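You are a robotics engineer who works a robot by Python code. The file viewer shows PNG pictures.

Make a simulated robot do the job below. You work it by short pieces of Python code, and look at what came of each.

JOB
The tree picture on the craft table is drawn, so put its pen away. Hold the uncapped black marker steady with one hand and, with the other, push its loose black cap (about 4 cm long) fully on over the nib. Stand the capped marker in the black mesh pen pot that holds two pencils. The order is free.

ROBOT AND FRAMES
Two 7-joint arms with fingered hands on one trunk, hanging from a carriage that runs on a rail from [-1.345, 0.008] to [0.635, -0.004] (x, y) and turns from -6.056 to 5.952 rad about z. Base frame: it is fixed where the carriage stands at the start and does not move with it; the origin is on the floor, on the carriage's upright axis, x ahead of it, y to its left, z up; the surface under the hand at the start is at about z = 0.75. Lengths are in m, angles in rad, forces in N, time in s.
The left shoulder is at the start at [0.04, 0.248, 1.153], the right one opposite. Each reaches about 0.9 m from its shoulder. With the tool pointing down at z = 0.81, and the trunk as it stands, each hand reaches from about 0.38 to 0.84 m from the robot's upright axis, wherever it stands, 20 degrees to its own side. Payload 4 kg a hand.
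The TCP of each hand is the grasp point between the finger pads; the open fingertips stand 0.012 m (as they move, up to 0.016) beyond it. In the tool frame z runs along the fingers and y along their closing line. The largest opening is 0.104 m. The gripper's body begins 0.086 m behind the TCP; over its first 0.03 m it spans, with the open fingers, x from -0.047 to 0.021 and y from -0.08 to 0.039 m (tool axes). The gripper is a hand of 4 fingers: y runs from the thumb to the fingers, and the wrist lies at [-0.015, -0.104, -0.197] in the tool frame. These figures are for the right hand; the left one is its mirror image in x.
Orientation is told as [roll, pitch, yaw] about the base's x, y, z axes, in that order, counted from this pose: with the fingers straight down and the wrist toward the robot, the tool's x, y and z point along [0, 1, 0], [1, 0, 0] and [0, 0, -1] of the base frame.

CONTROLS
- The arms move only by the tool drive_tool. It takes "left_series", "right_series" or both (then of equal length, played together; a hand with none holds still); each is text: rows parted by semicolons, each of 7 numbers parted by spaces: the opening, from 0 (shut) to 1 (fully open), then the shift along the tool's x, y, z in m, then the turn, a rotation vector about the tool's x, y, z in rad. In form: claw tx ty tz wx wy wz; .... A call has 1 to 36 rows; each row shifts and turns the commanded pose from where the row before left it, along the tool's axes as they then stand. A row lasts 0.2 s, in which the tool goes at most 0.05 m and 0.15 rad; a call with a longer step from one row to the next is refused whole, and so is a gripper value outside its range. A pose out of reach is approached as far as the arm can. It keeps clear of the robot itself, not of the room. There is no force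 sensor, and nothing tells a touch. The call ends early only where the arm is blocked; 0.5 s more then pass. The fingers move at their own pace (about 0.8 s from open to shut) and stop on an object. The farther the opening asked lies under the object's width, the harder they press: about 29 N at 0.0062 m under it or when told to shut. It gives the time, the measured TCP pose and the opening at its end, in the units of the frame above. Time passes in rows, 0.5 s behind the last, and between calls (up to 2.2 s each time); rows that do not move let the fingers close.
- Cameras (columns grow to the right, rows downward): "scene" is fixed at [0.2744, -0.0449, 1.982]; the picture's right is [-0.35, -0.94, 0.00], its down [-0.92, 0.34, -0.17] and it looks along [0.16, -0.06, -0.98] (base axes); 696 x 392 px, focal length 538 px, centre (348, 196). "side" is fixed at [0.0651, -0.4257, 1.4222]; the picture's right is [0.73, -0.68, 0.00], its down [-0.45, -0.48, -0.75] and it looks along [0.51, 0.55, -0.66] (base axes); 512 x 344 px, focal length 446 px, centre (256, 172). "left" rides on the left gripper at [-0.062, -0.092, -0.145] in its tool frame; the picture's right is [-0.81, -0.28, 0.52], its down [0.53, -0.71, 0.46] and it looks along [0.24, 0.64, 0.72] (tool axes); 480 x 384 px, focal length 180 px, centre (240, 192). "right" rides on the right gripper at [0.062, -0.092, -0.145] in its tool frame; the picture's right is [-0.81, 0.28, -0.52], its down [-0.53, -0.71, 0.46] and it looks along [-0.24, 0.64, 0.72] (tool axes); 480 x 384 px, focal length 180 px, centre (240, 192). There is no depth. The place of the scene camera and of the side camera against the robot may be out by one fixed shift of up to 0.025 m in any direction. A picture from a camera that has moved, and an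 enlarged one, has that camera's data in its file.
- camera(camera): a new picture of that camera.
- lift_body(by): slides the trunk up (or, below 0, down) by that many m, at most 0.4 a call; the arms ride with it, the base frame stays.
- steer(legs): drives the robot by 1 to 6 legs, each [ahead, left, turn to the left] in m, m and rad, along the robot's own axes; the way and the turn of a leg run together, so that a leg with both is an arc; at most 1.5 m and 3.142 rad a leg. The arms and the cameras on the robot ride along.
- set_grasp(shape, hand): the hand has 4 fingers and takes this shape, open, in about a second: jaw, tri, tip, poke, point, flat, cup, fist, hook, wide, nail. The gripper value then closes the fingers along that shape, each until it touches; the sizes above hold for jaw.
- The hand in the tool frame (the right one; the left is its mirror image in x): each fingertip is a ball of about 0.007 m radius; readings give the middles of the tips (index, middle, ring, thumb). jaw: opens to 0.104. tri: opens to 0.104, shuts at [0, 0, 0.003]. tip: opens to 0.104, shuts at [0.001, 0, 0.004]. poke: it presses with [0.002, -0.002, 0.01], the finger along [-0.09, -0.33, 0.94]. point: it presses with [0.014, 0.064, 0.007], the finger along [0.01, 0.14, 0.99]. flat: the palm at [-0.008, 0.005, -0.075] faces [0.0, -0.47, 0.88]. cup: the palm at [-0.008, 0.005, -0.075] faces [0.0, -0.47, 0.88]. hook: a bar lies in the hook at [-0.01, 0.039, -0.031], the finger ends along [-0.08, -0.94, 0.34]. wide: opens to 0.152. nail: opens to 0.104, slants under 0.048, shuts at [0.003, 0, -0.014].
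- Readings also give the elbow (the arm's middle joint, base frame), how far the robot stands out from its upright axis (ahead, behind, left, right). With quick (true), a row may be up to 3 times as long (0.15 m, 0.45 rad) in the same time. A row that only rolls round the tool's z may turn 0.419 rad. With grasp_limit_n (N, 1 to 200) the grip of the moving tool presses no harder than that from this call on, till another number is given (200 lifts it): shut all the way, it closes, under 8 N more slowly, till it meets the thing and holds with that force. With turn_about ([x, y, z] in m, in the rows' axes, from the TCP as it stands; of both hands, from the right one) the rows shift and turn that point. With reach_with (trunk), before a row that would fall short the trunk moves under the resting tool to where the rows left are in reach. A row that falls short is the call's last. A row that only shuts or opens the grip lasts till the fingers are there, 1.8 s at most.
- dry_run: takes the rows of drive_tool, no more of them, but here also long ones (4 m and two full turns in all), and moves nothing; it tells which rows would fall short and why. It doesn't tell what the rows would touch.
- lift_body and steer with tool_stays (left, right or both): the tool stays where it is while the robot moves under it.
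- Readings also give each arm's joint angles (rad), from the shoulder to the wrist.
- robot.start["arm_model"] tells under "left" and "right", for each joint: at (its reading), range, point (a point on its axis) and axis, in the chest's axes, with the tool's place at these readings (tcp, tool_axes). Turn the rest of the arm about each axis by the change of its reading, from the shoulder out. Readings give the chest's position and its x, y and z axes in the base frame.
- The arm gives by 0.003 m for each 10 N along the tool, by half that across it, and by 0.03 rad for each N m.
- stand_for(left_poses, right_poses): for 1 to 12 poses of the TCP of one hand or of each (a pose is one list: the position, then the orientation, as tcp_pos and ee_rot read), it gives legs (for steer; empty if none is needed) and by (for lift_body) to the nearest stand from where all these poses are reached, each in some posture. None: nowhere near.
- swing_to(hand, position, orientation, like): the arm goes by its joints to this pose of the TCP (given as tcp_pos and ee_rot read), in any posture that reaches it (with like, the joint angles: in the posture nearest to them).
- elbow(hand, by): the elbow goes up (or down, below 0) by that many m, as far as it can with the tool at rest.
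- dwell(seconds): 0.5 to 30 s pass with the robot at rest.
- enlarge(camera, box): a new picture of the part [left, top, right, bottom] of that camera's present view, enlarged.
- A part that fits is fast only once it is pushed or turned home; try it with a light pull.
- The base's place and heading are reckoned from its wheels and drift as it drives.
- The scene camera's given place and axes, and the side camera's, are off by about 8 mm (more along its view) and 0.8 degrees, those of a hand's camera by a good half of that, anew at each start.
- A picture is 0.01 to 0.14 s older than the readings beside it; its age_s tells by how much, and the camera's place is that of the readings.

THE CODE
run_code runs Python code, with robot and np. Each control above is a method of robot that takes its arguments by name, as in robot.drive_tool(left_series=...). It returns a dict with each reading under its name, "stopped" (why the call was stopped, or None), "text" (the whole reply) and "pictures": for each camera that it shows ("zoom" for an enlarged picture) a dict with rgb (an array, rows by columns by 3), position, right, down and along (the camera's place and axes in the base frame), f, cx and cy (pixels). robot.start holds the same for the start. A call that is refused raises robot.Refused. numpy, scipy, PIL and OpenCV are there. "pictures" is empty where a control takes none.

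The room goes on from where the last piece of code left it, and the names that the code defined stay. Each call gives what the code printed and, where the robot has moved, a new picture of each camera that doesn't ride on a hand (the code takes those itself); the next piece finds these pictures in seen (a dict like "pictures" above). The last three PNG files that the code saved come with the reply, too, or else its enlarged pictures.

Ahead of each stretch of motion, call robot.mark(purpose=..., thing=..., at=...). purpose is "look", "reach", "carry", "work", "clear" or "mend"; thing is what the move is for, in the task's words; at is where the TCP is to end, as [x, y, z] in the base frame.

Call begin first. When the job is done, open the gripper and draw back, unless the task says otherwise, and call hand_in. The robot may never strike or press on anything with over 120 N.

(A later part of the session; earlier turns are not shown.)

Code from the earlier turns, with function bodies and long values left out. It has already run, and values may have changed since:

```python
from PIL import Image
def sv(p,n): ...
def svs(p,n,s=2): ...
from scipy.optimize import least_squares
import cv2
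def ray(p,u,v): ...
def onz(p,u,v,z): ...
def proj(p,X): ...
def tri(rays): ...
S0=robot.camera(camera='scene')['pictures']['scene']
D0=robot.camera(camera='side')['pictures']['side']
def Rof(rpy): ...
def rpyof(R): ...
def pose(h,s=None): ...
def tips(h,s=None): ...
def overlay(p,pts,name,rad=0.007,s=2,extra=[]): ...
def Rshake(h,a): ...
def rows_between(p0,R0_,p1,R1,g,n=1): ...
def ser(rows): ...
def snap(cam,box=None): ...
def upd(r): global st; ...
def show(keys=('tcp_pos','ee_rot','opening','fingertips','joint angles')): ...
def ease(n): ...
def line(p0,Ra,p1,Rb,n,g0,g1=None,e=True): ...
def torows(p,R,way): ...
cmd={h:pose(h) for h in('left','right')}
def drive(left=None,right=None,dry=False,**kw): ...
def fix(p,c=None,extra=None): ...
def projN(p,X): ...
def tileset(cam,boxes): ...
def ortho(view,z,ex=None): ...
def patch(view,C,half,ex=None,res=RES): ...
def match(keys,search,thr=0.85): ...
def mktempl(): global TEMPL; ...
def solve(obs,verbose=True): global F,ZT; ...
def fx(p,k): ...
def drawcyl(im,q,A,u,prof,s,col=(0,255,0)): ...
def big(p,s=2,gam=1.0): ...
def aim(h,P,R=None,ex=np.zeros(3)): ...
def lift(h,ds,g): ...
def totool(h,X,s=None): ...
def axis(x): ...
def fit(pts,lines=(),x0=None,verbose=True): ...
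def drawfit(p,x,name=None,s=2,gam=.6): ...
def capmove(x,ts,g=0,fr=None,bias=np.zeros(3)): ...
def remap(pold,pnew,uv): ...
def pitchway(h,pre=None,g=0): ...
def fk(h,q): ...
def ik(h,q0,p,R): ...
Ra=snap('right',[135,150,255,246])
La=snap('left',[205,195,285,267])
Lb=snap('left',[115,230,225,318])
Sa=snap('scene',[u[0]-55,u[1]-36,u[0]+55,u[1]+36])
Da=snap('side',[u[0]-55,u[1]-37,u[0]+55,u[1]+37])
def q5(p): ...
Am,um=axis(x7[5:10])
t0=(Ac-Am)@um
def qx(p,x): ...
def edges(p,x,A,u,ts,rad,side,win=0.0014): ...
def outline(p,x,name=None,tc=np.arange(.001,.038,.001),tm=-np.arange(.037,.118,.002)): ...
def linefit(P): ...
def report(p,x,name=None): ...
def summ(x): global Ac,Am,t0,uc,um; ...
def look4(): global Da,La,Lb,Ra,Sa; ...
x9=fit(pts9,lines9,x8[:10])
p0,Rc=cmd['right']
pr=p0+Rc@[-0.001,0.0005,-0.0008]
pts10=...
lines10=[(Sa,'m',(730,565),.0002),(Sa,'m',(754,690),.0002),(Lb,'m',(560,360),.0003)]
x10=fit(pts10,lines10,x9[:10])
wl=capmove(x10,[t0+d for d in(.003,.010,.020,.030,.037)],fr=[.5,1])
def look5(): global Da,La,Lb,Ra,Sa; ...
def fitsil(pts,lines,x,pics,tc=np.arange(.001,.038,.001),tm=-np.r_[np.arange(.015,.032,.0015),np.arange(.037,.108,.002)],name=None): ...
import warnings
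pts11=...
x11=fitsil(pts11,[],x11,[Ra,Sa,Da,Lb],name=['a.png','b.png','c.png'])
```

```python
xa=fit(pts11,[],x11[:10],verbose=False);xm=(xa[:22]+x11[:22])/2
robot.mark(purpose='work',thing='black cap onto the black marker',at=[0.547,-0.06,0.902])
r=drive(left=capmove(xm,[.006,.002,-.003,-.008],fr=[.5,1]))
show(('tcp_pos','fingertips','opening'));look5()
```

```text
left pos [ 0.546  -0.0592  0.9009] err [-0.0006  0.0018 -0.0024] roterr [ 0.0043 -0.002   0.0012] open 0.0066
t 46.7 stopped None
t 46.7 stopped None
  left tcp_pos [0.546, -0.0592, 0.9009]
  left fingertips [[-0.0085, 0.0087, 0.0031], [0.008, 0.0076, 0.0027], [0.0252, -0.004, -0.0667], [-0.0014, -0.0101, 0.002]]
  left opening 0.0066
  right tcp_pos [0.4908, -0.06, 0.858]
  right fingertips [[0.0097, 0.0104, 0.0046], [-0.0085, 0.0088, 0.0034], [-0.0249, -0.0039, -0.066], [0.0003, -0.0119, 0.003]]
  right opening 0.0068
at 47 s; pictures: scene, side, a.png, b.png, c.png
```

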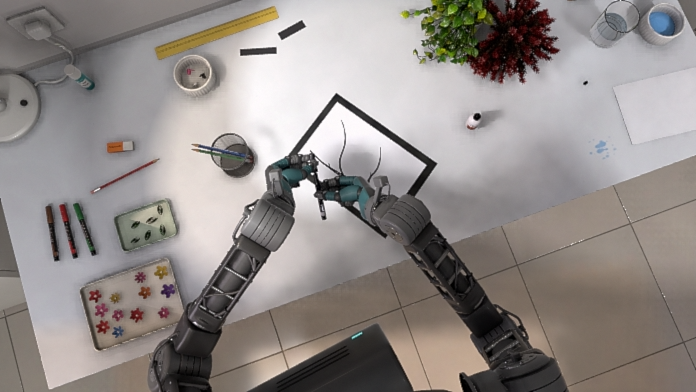

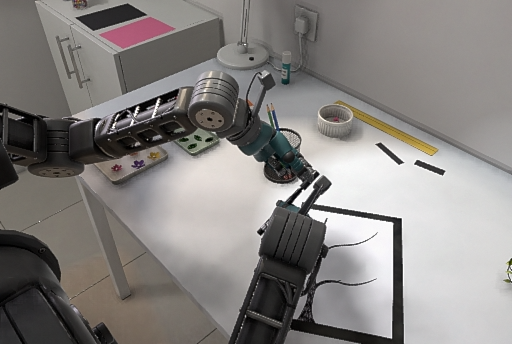

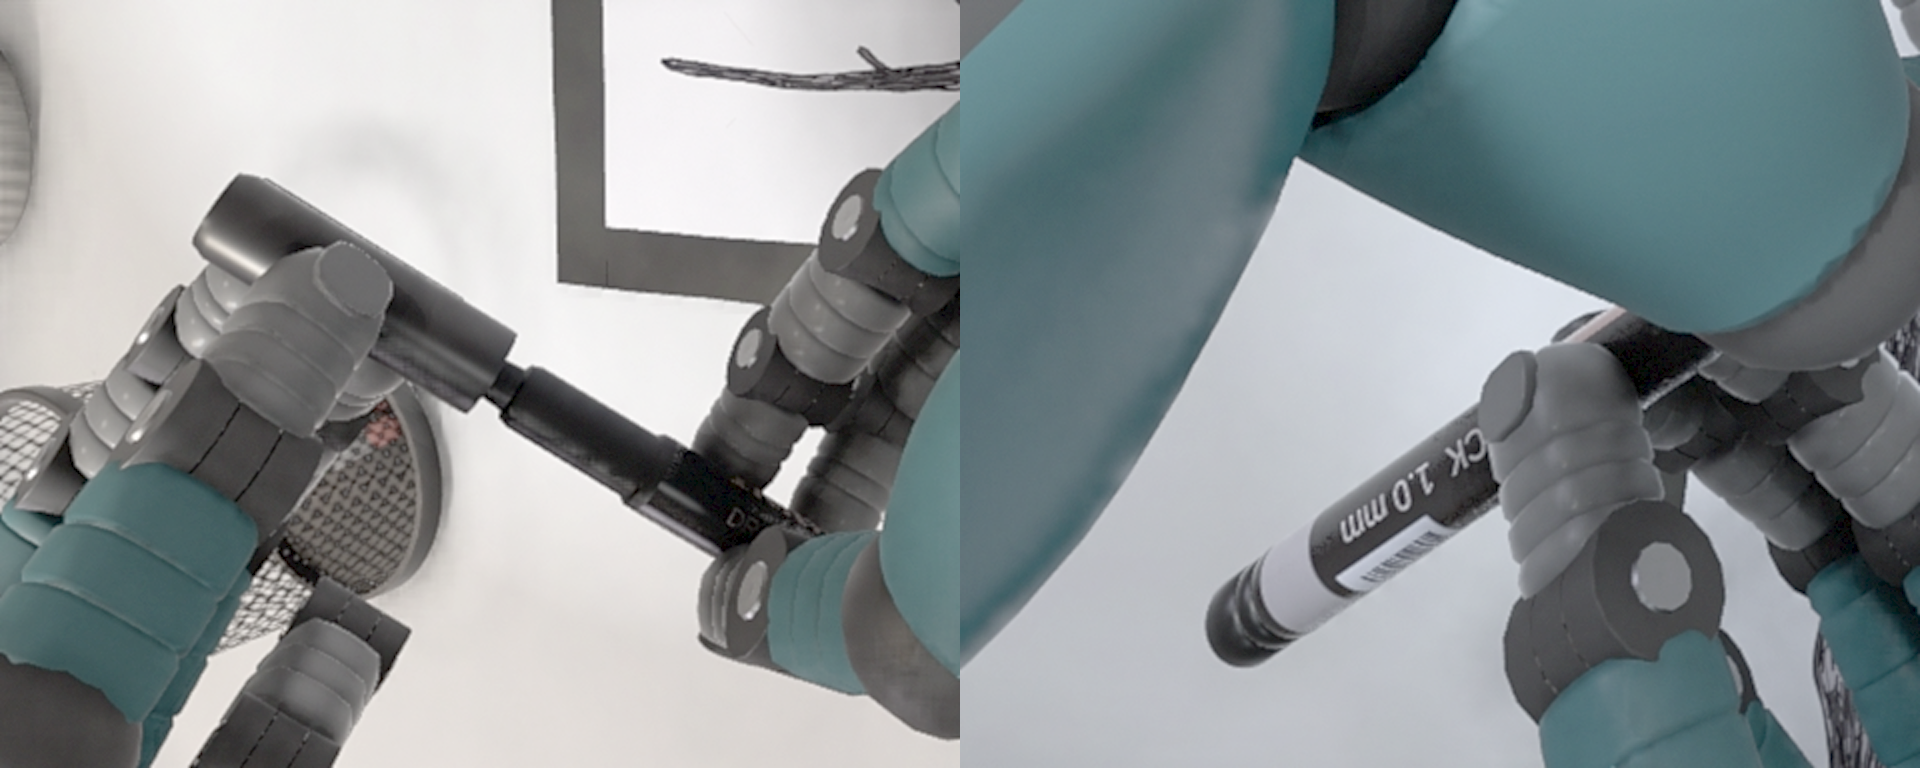

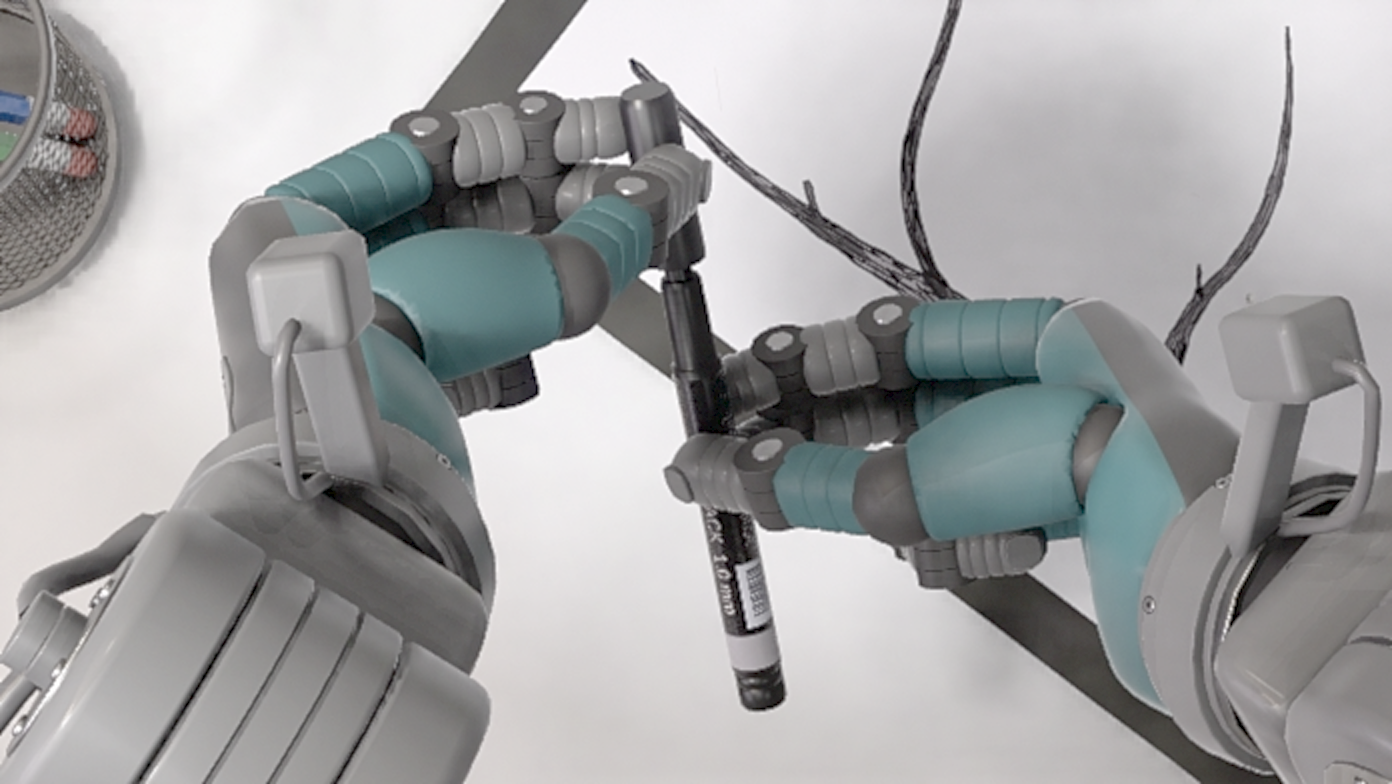

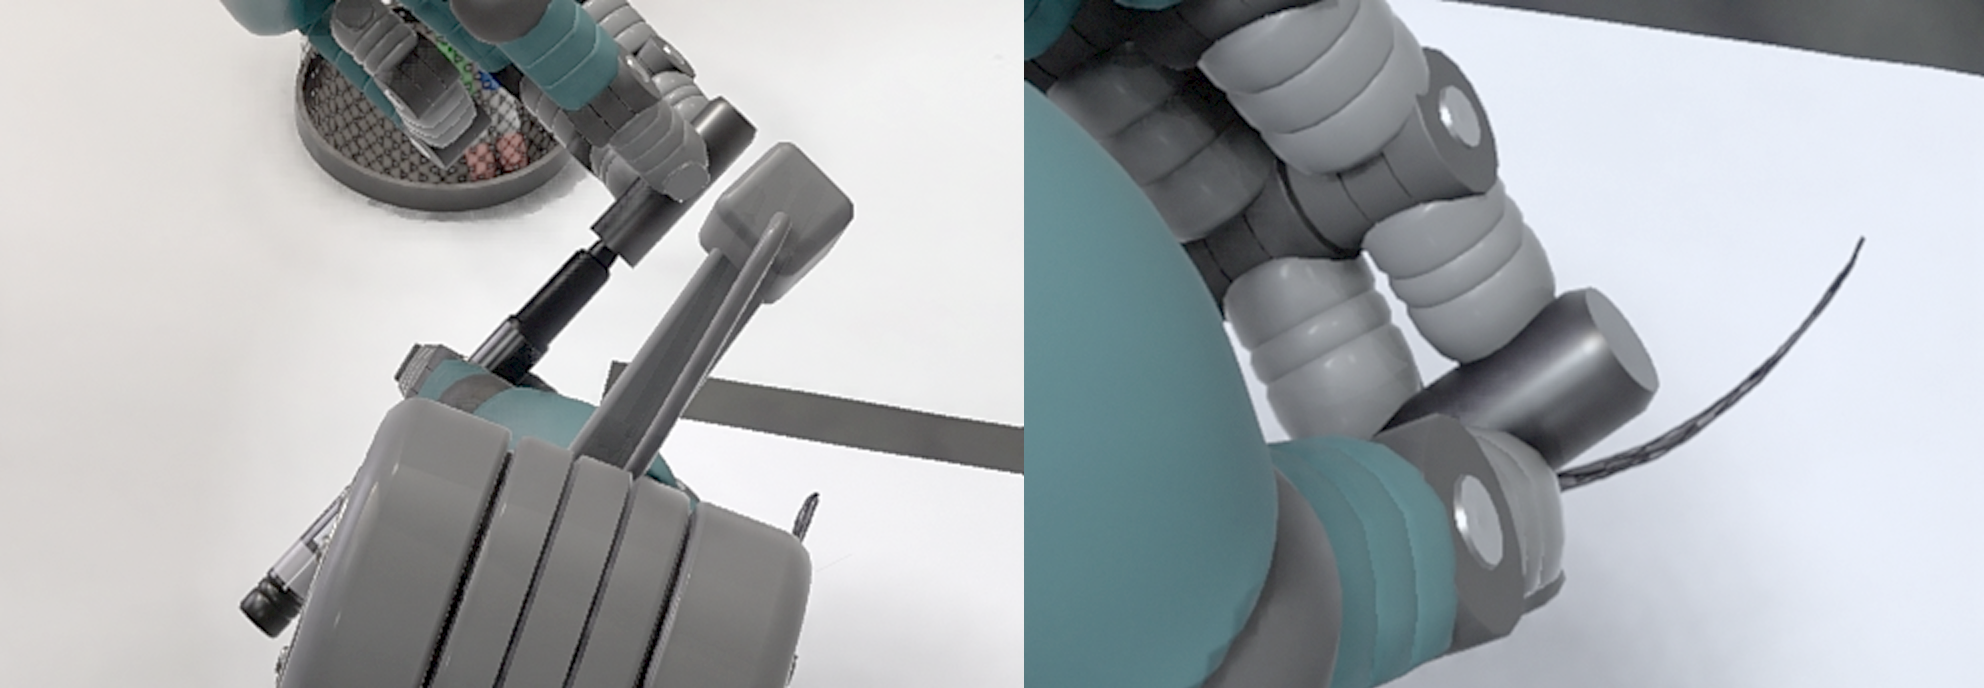

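```python
newp={'right':Ra,'scene':Sa,'side':Da}
mp=[(newp[p['cam']],o,t,remap(p,newp[p['cam']],uv),s) for p,o,t,uv,s in pts11 if o=='m' and p['cam'] in newp]
pts12=mp+[(Ra,'c',.0405,(217,208),.0003),(Ra,'c',0,(492,373),.00015),(Sa,'c',.0405,(645,92),.0002),(Sa,'c',0,(677,260),.0004),(Lb,'m',-.1195,(278,632),.0007),
          (Da,'c',.0405,(738,113),.0003),(Da,'c',0,(612,247),.0002),(La,'c',.0405,(599,341),.00015)]
xa=fit(pts12,[],x11[:10],verbose=False);summ(xa)
x12=fitsil(pts12,[],xa,[Ra,Sa,Da,Lb],name=['a.png','b.png','c.png']);summ(x12)
for p in(Ra,Sa,Da): report(p,x12)
```

```text
depth -0.007980938291307796 offset [ 0.0004 -0.0002 -0.0006] uc [ 0.8071 -0.1343  0.5749] um [ 0.8105 -0.1357  0.5698] 0.35806610311961556
cap in left tool [ 0.0211 -0.0038  0.006 ] [-0.0198 -0.0013  0.0054]
marker in right tool -0.035 [ 0.0182 -0.0029 -0.0013]
marker in right tool -0.08 [-0.0268 -0.0028 -0.0008]
246 edge points; rms 0.37 radii [0.0003 0.0003 0.0004] +- [0.0002 0.0001 0.0002 0.0223 0.0041]
depth -0.007963210039352865 offset [ 0.0001 -0.0004 -0.0002] uc [ 0.8152 -0.1315  0.5641] um [ 0.8089 -0.1329  0.5728] 0.6175540149919753
cap in left tool [ 0.0206 -0.0037  0.0054] [-0.0202 -0.0007  0.005 ]
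marker in right tool -0.035 [ 0.0183 -0.0037 -0.0028]
marker in right tool -0.08 [-0.0267 -0.0034 -0.0023]
right {('c', -1): (np.float64(31.49), 29, 112), ('m', 1): (np.float64(30.49), 7, 218)}
scene {('c', 1): (np.float64(78.53), 5, 23), ('c', -1): (np.float64(78.62), 18, 63), ('m', 1): (np.float64(78.73), 26, 138), ('m', -1): (np.float64(78.9), 20, 121)}
side {('c', 1): (np.float64(-46.41), 8, 16), ('c', -1): (np.float64(-46.56), 37, 83), ('m', 1): (np.float64(-46.7), 17, 168)}
at 47 s; pictures: a.png, b.png, c.png
```

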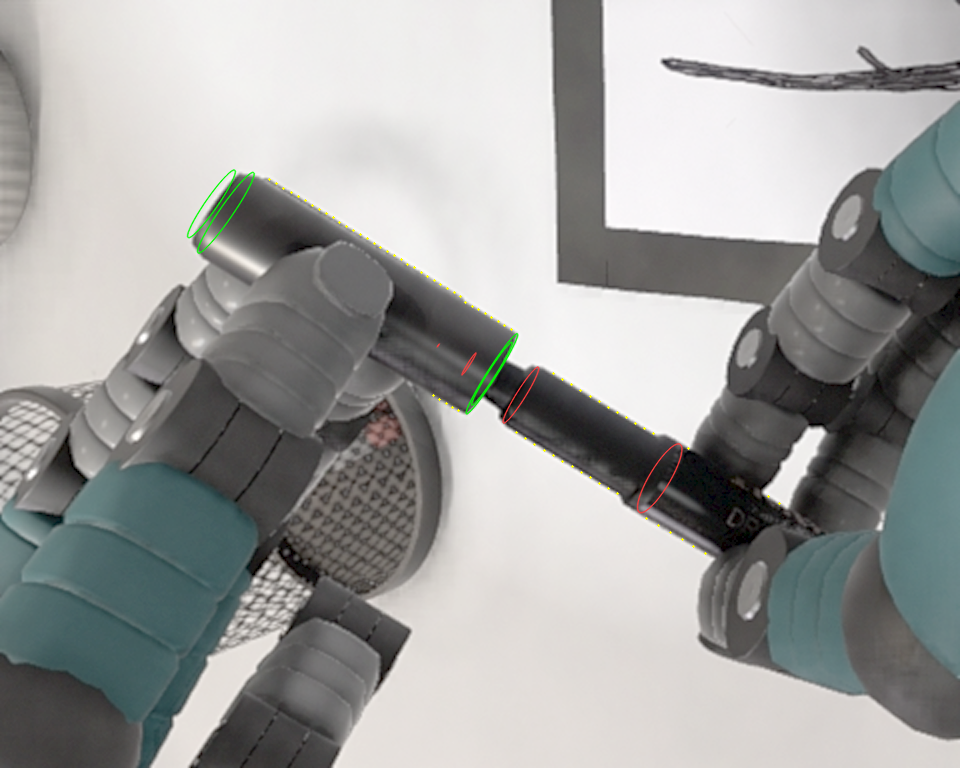

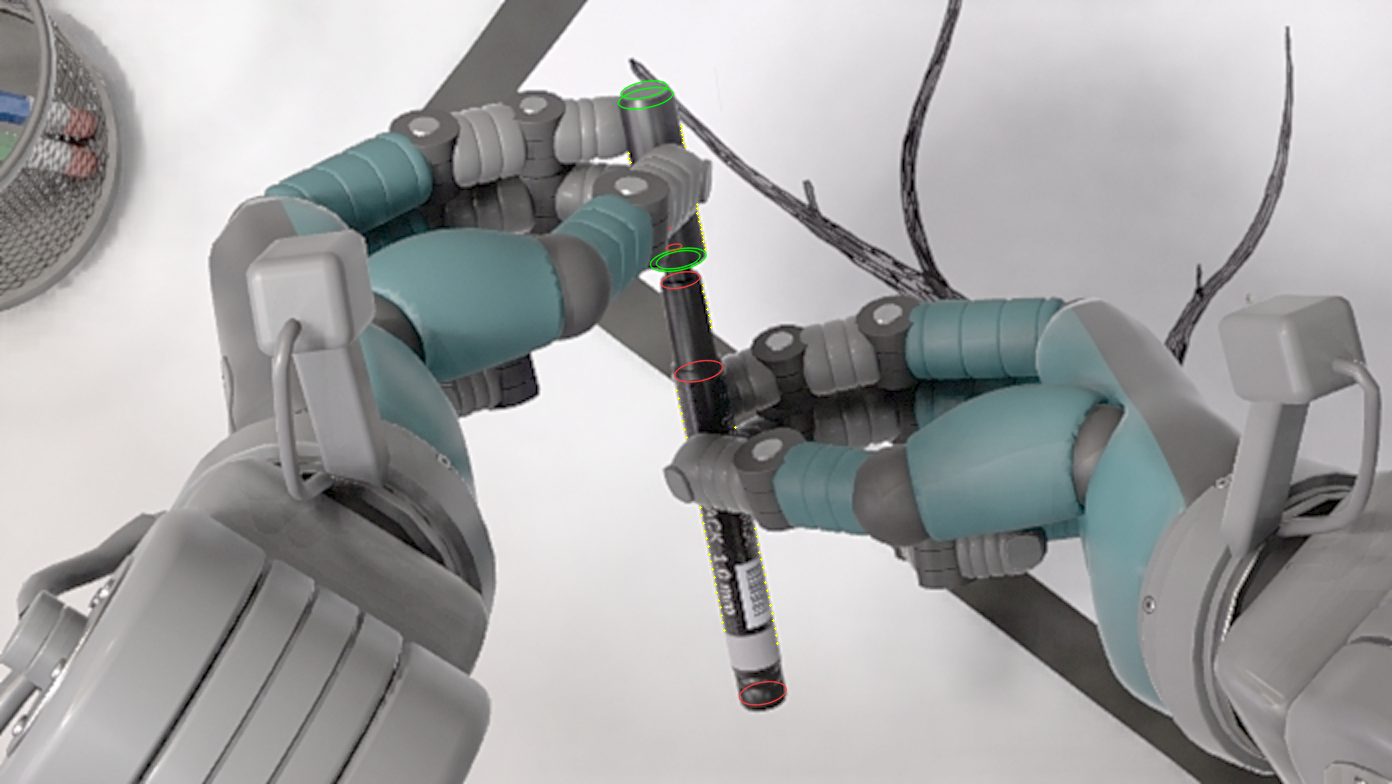

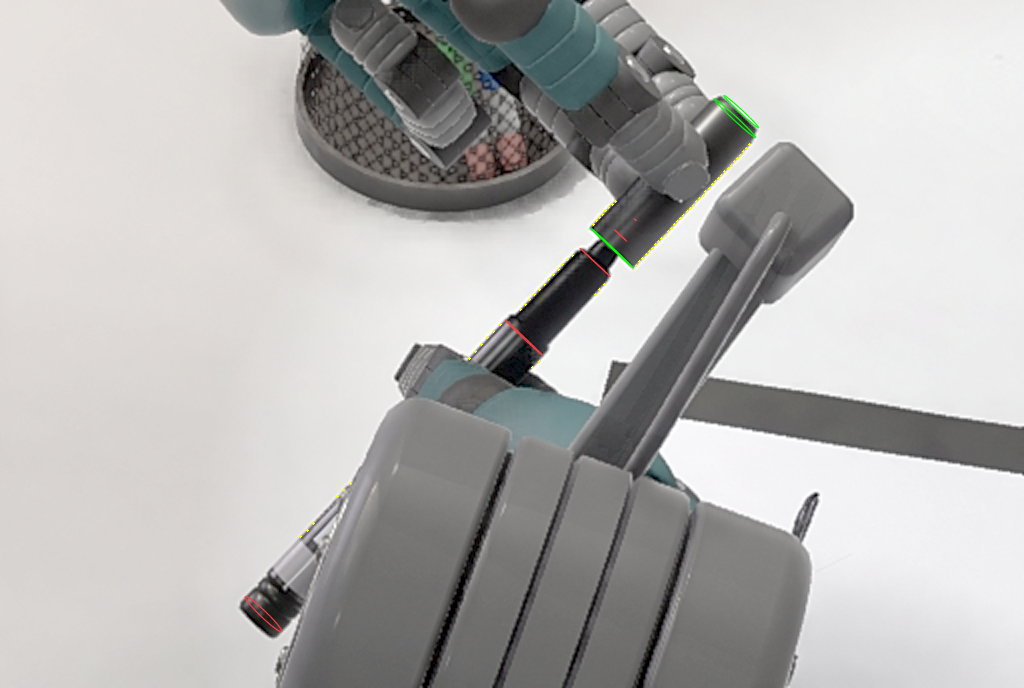

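```python
xm=(xa[:22]+x12[:22])/2;summ(xm);UM=um.copy()
robot.mark(purpose='work',thing='black cap onto the black marker',at=[0.528,-0.056,0.888])
r=drive(left=capmove(xm,[-.011,-.015,-.021,-.026,-.030],fr=[1]))
show(('tcp_pos','fingertips','opening'));look5()
Rz=snap('right',[196,192,236,224]);Image.fromarray(np.hstack([big(Ra,2,.55),big(Rz,2,.5)])).save('a.png')
```

```text
depth -0.007972303383344414 offset [ 0.0002 -0.0003 -0.0004] uc [ 0.8112 -0.1329  0.5695] um [ 0.8097 -0.1343  0.5713] 0.15699655455406053
cap in left tool [ 0.0209 -0.0037  0.0057] [-0.02   -0.001   0.0052]
marker in right tool -0.035 [ 0.0182 -0.0033 -0.002 ]
marker in right tool -0.08 [-0.0268 -0.0031 -0.0016]
left pos [ 0.5335 -0.0567  0.8954] err [0.005  0.0011 0.0042] roterr [ 0.0001 -0.0112  0.0052] open 0.0067
t 48.2 stopped None
t 48.2 stopped None
  left tcp_pos [0.5335, -0.0567, 0.8954]
  left fingertips [[-0.0085, 0.0087, 0.0031], [0.012, 0.0082, 0.0035], [0.0252, -0.004, -0.0667], [-0.0023, -0.011, 0.0017]]
  left opening 0.0067
  right tcp_pos [0.4861, -0.0604, 0.8536]
  right fingertips [[0.0086, 0.0089, 0.0047], [-0.0093, 0.0101, 0.0048], [-0.0259, -0.0037, -0.0663], [-0.0026, -0.0109, 0.0022]]
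  right opening 0.0061
at 48 s; pictures: scene, side, b.png, c.png, a.png
```

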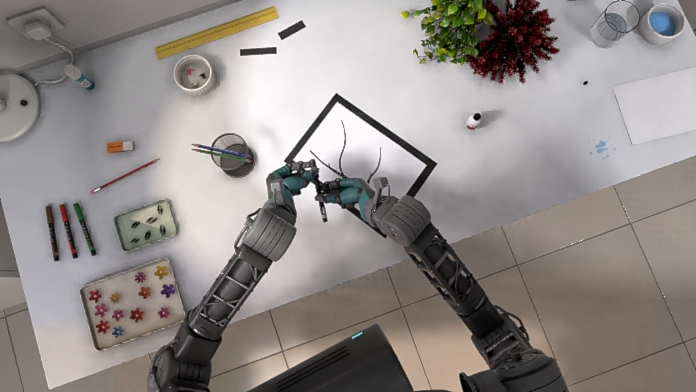

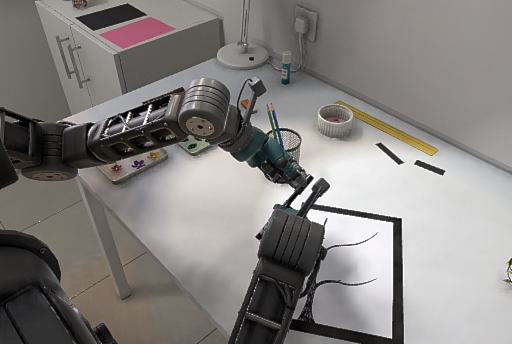

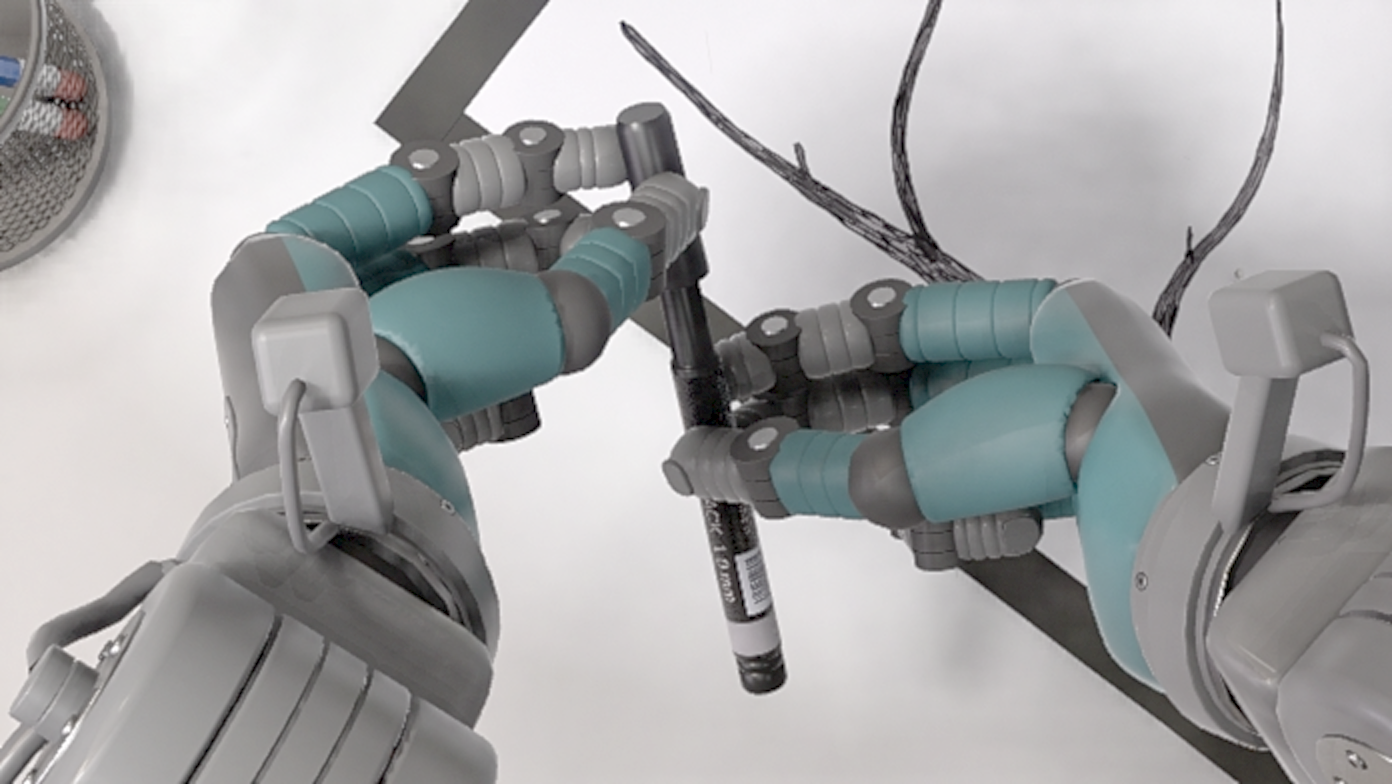

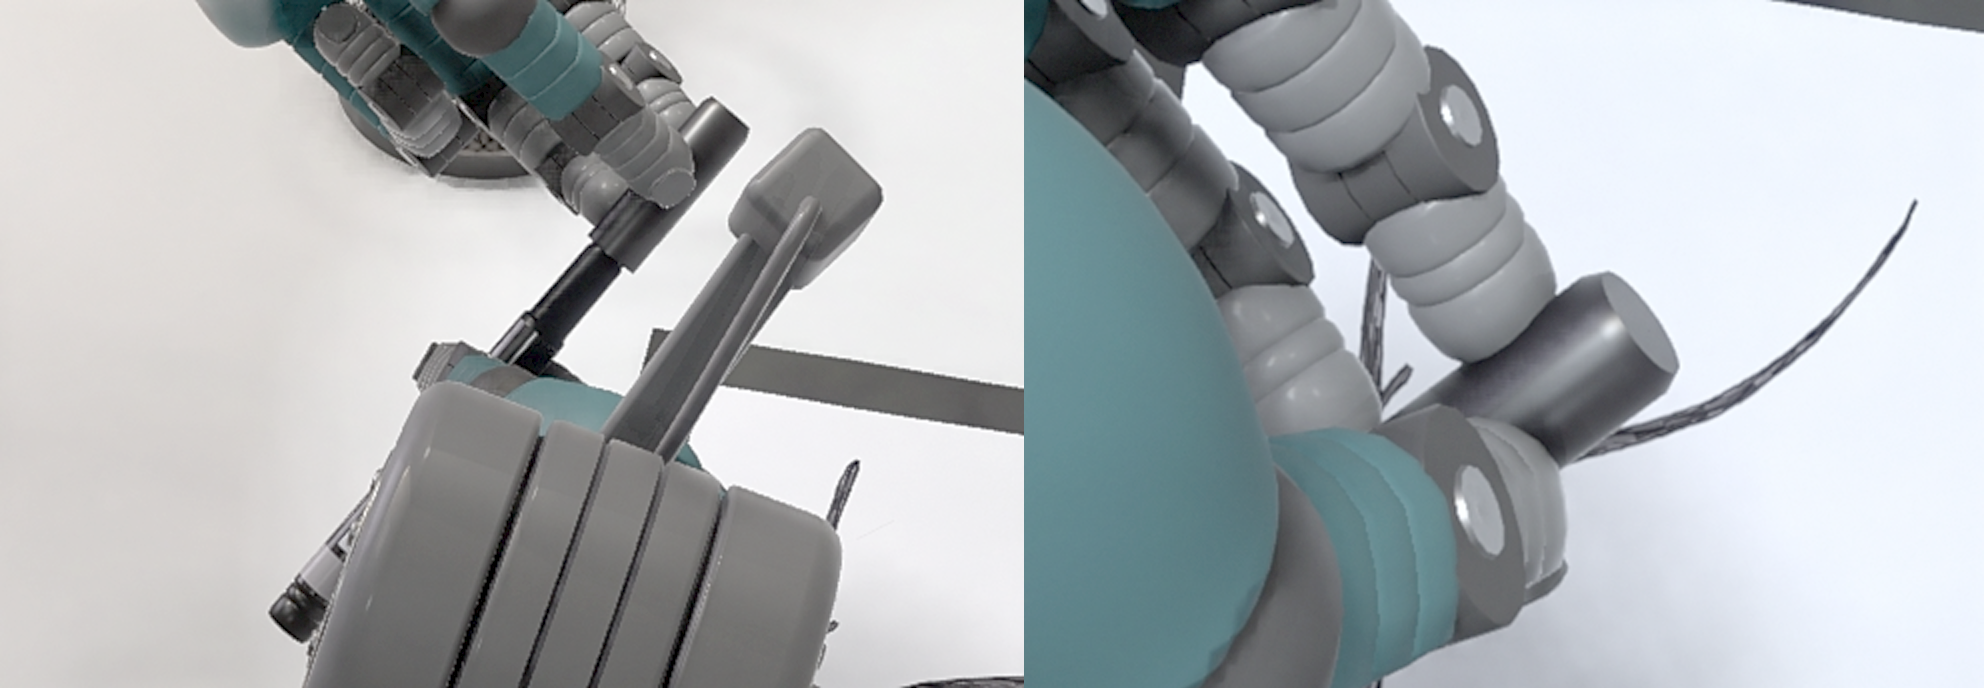

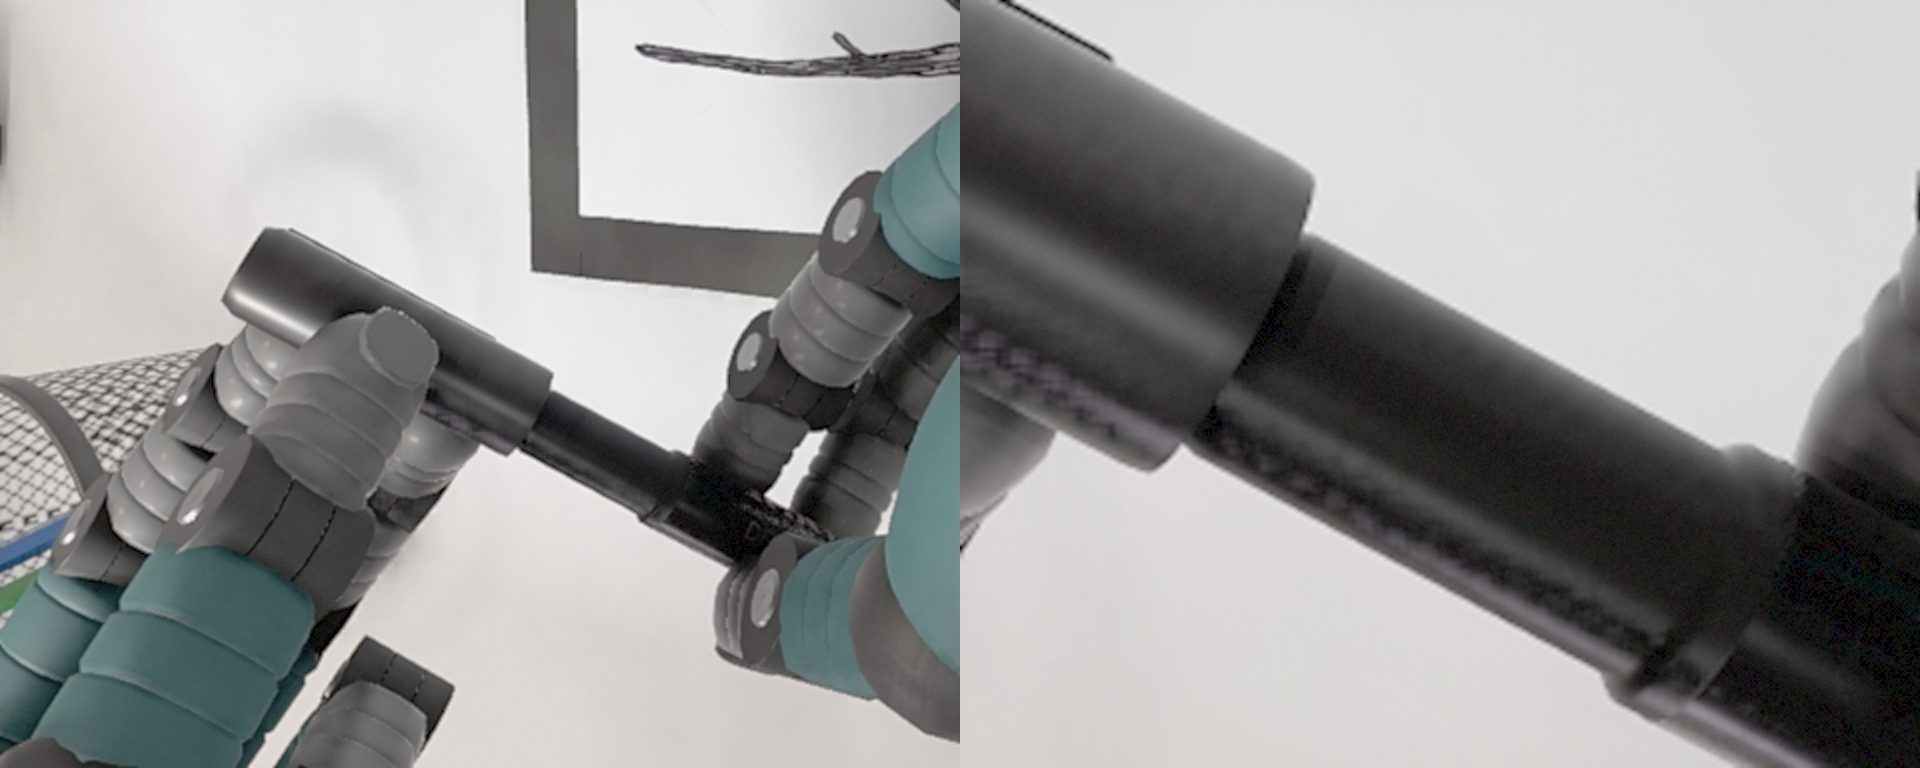

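```python
Dz=snap('side',[282,180,312,200]);u=proj(fix(S0),Am);Sz=snap('scene',[u[0]-18,u[1]-6,u[0]+18,u[1]+14])
robot.mark(purpose='mend',thing='black cap caught on the neck: ease back',at=[0.542,-0.059,0.898])
p0,Rc=cmd['left']
r=drive(left=[(p0+UM*d,Rc,0) for d in(.007,.013,.0175)])
show(('tcp_pos','fingertips','opening'));look5()
```

```text
left pos [ 0.5431 -0.0601  0.8996] err [ 0.0005  0.     -0.0016] roterr [0.0036 0.0029 0.0003] open 0.0
t 49.3 stopped None
t 49.3 stopped None
  left tcp_pos [0.5431, -0.0601, 0.8996]
  left fingertips [[-0.0095, 0.0062, 0.0032], [0.0091, 0.0031, 0.0032], [0.0256, -0.0063, -0.0596], [-0.0007, -0.0028, 0.0016]]
  left opening 0.0
  right tcp_pos [0.4894, -0.0608, 0.8588]
  right fingertips [[0.0086, 0.0089, 0.0047], [-0.0093, 0.0101, 0.0048], [-0.0259, -0.0037, -0.0663], [-0.0005, -0.0114, 0.0016]]
  right opening 0.0061
at 49 s; pictures: scene, side, a.png, b.png, c.png
```

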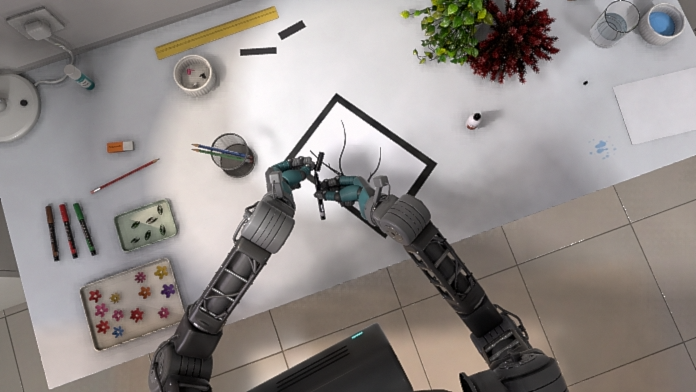

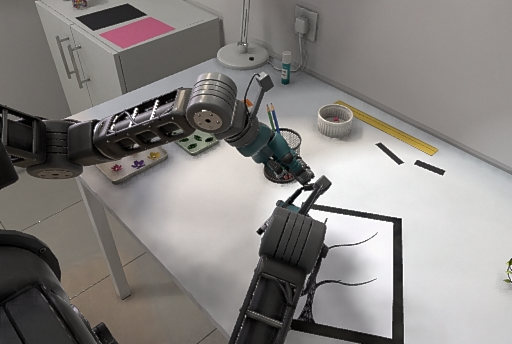

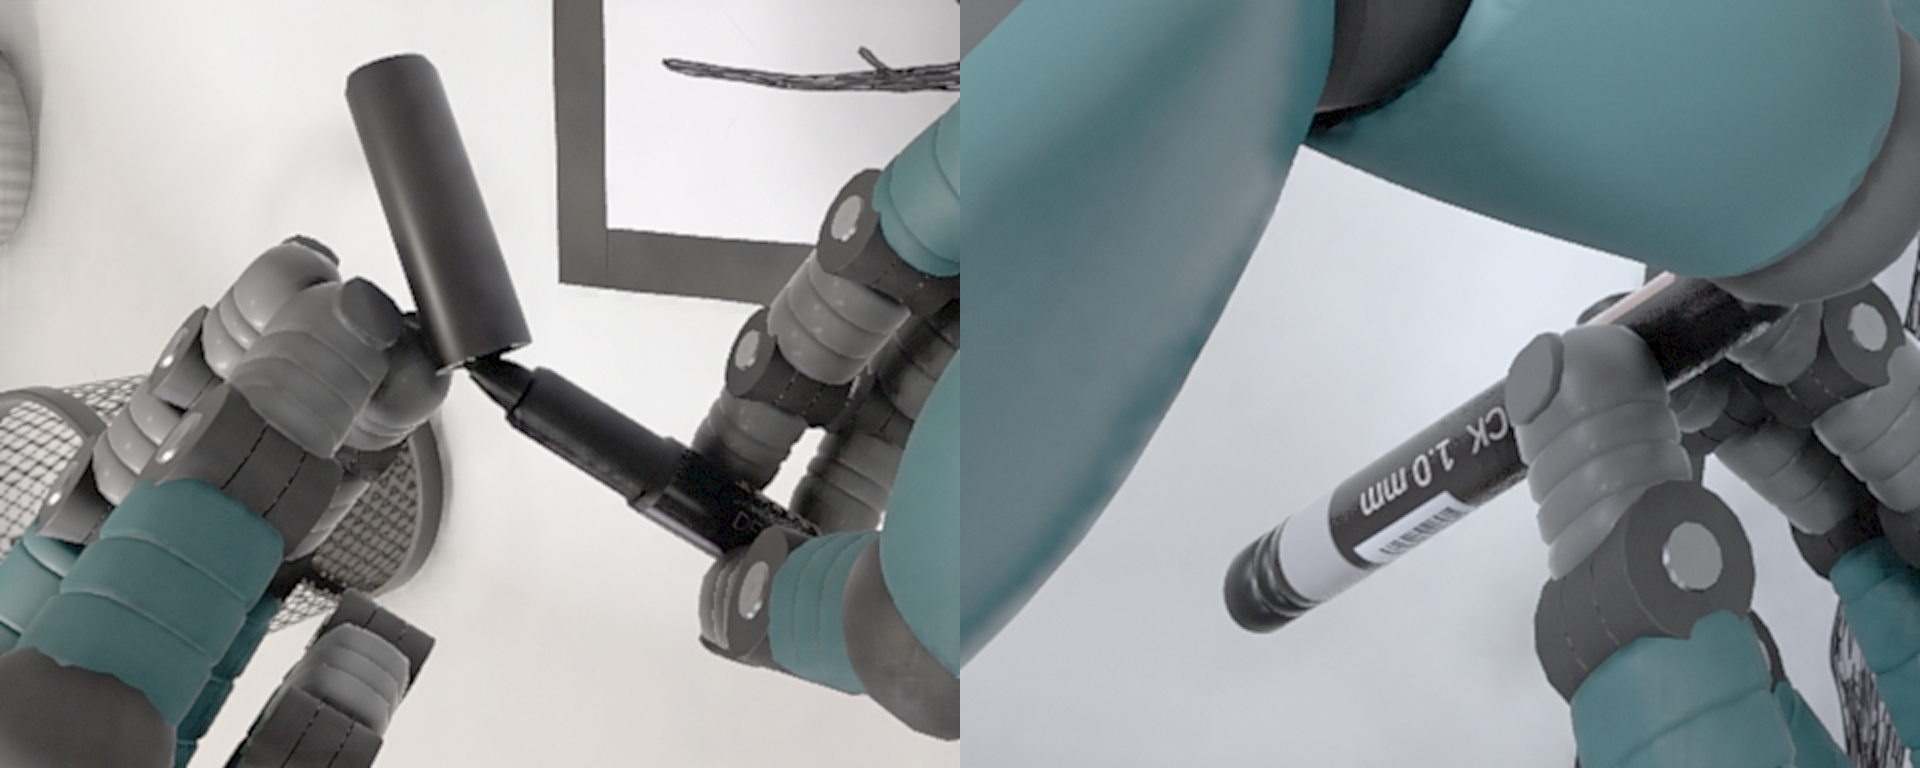

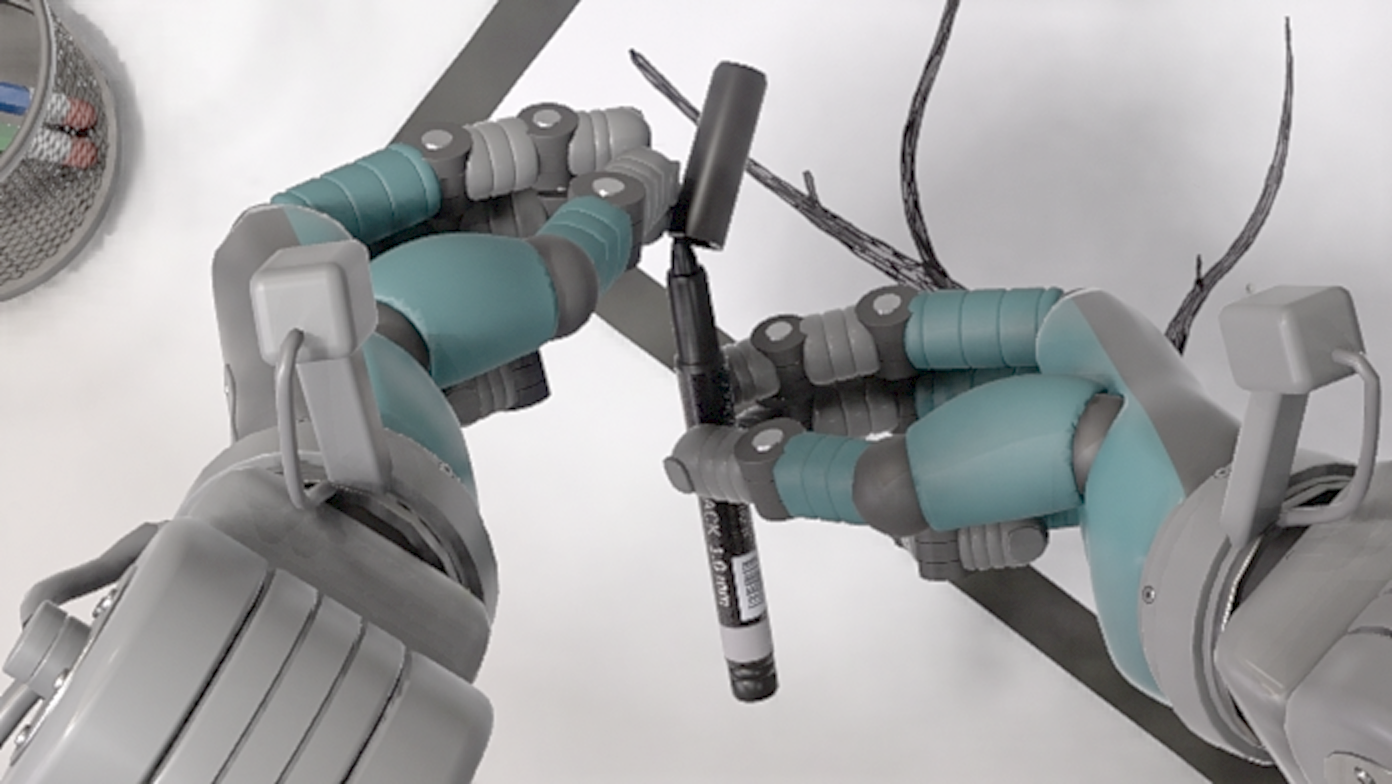

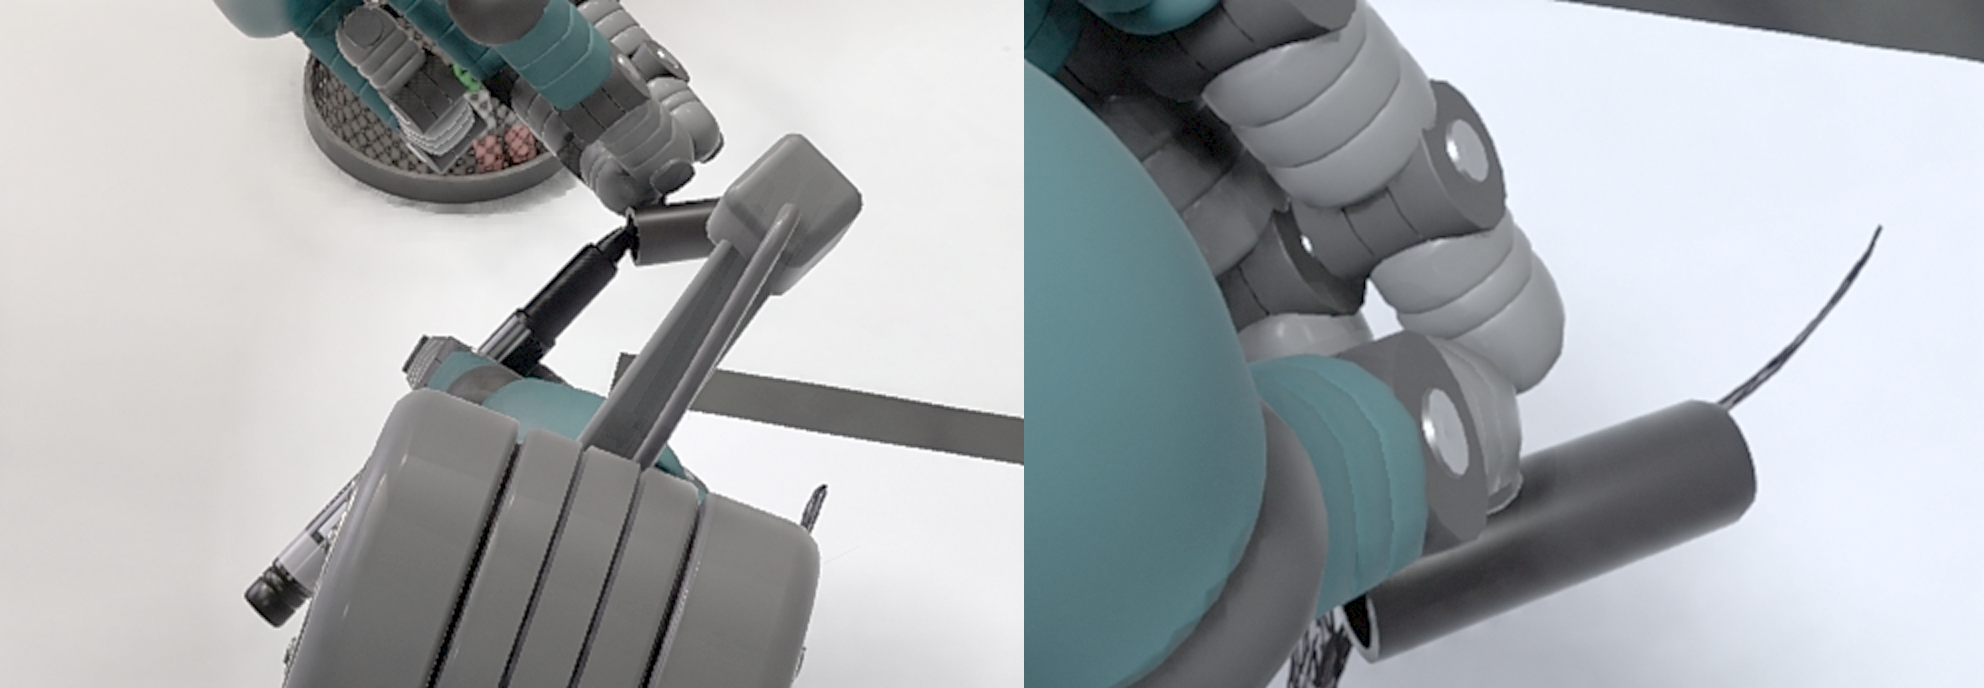

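```python
S=snap('scene');D=snap('side');svs(snap('right'),'a.png');svs(S,'b.png');svs(D,'c.png')
```

```text
at 49 s; pictures: a.png, b.png, c.png
```

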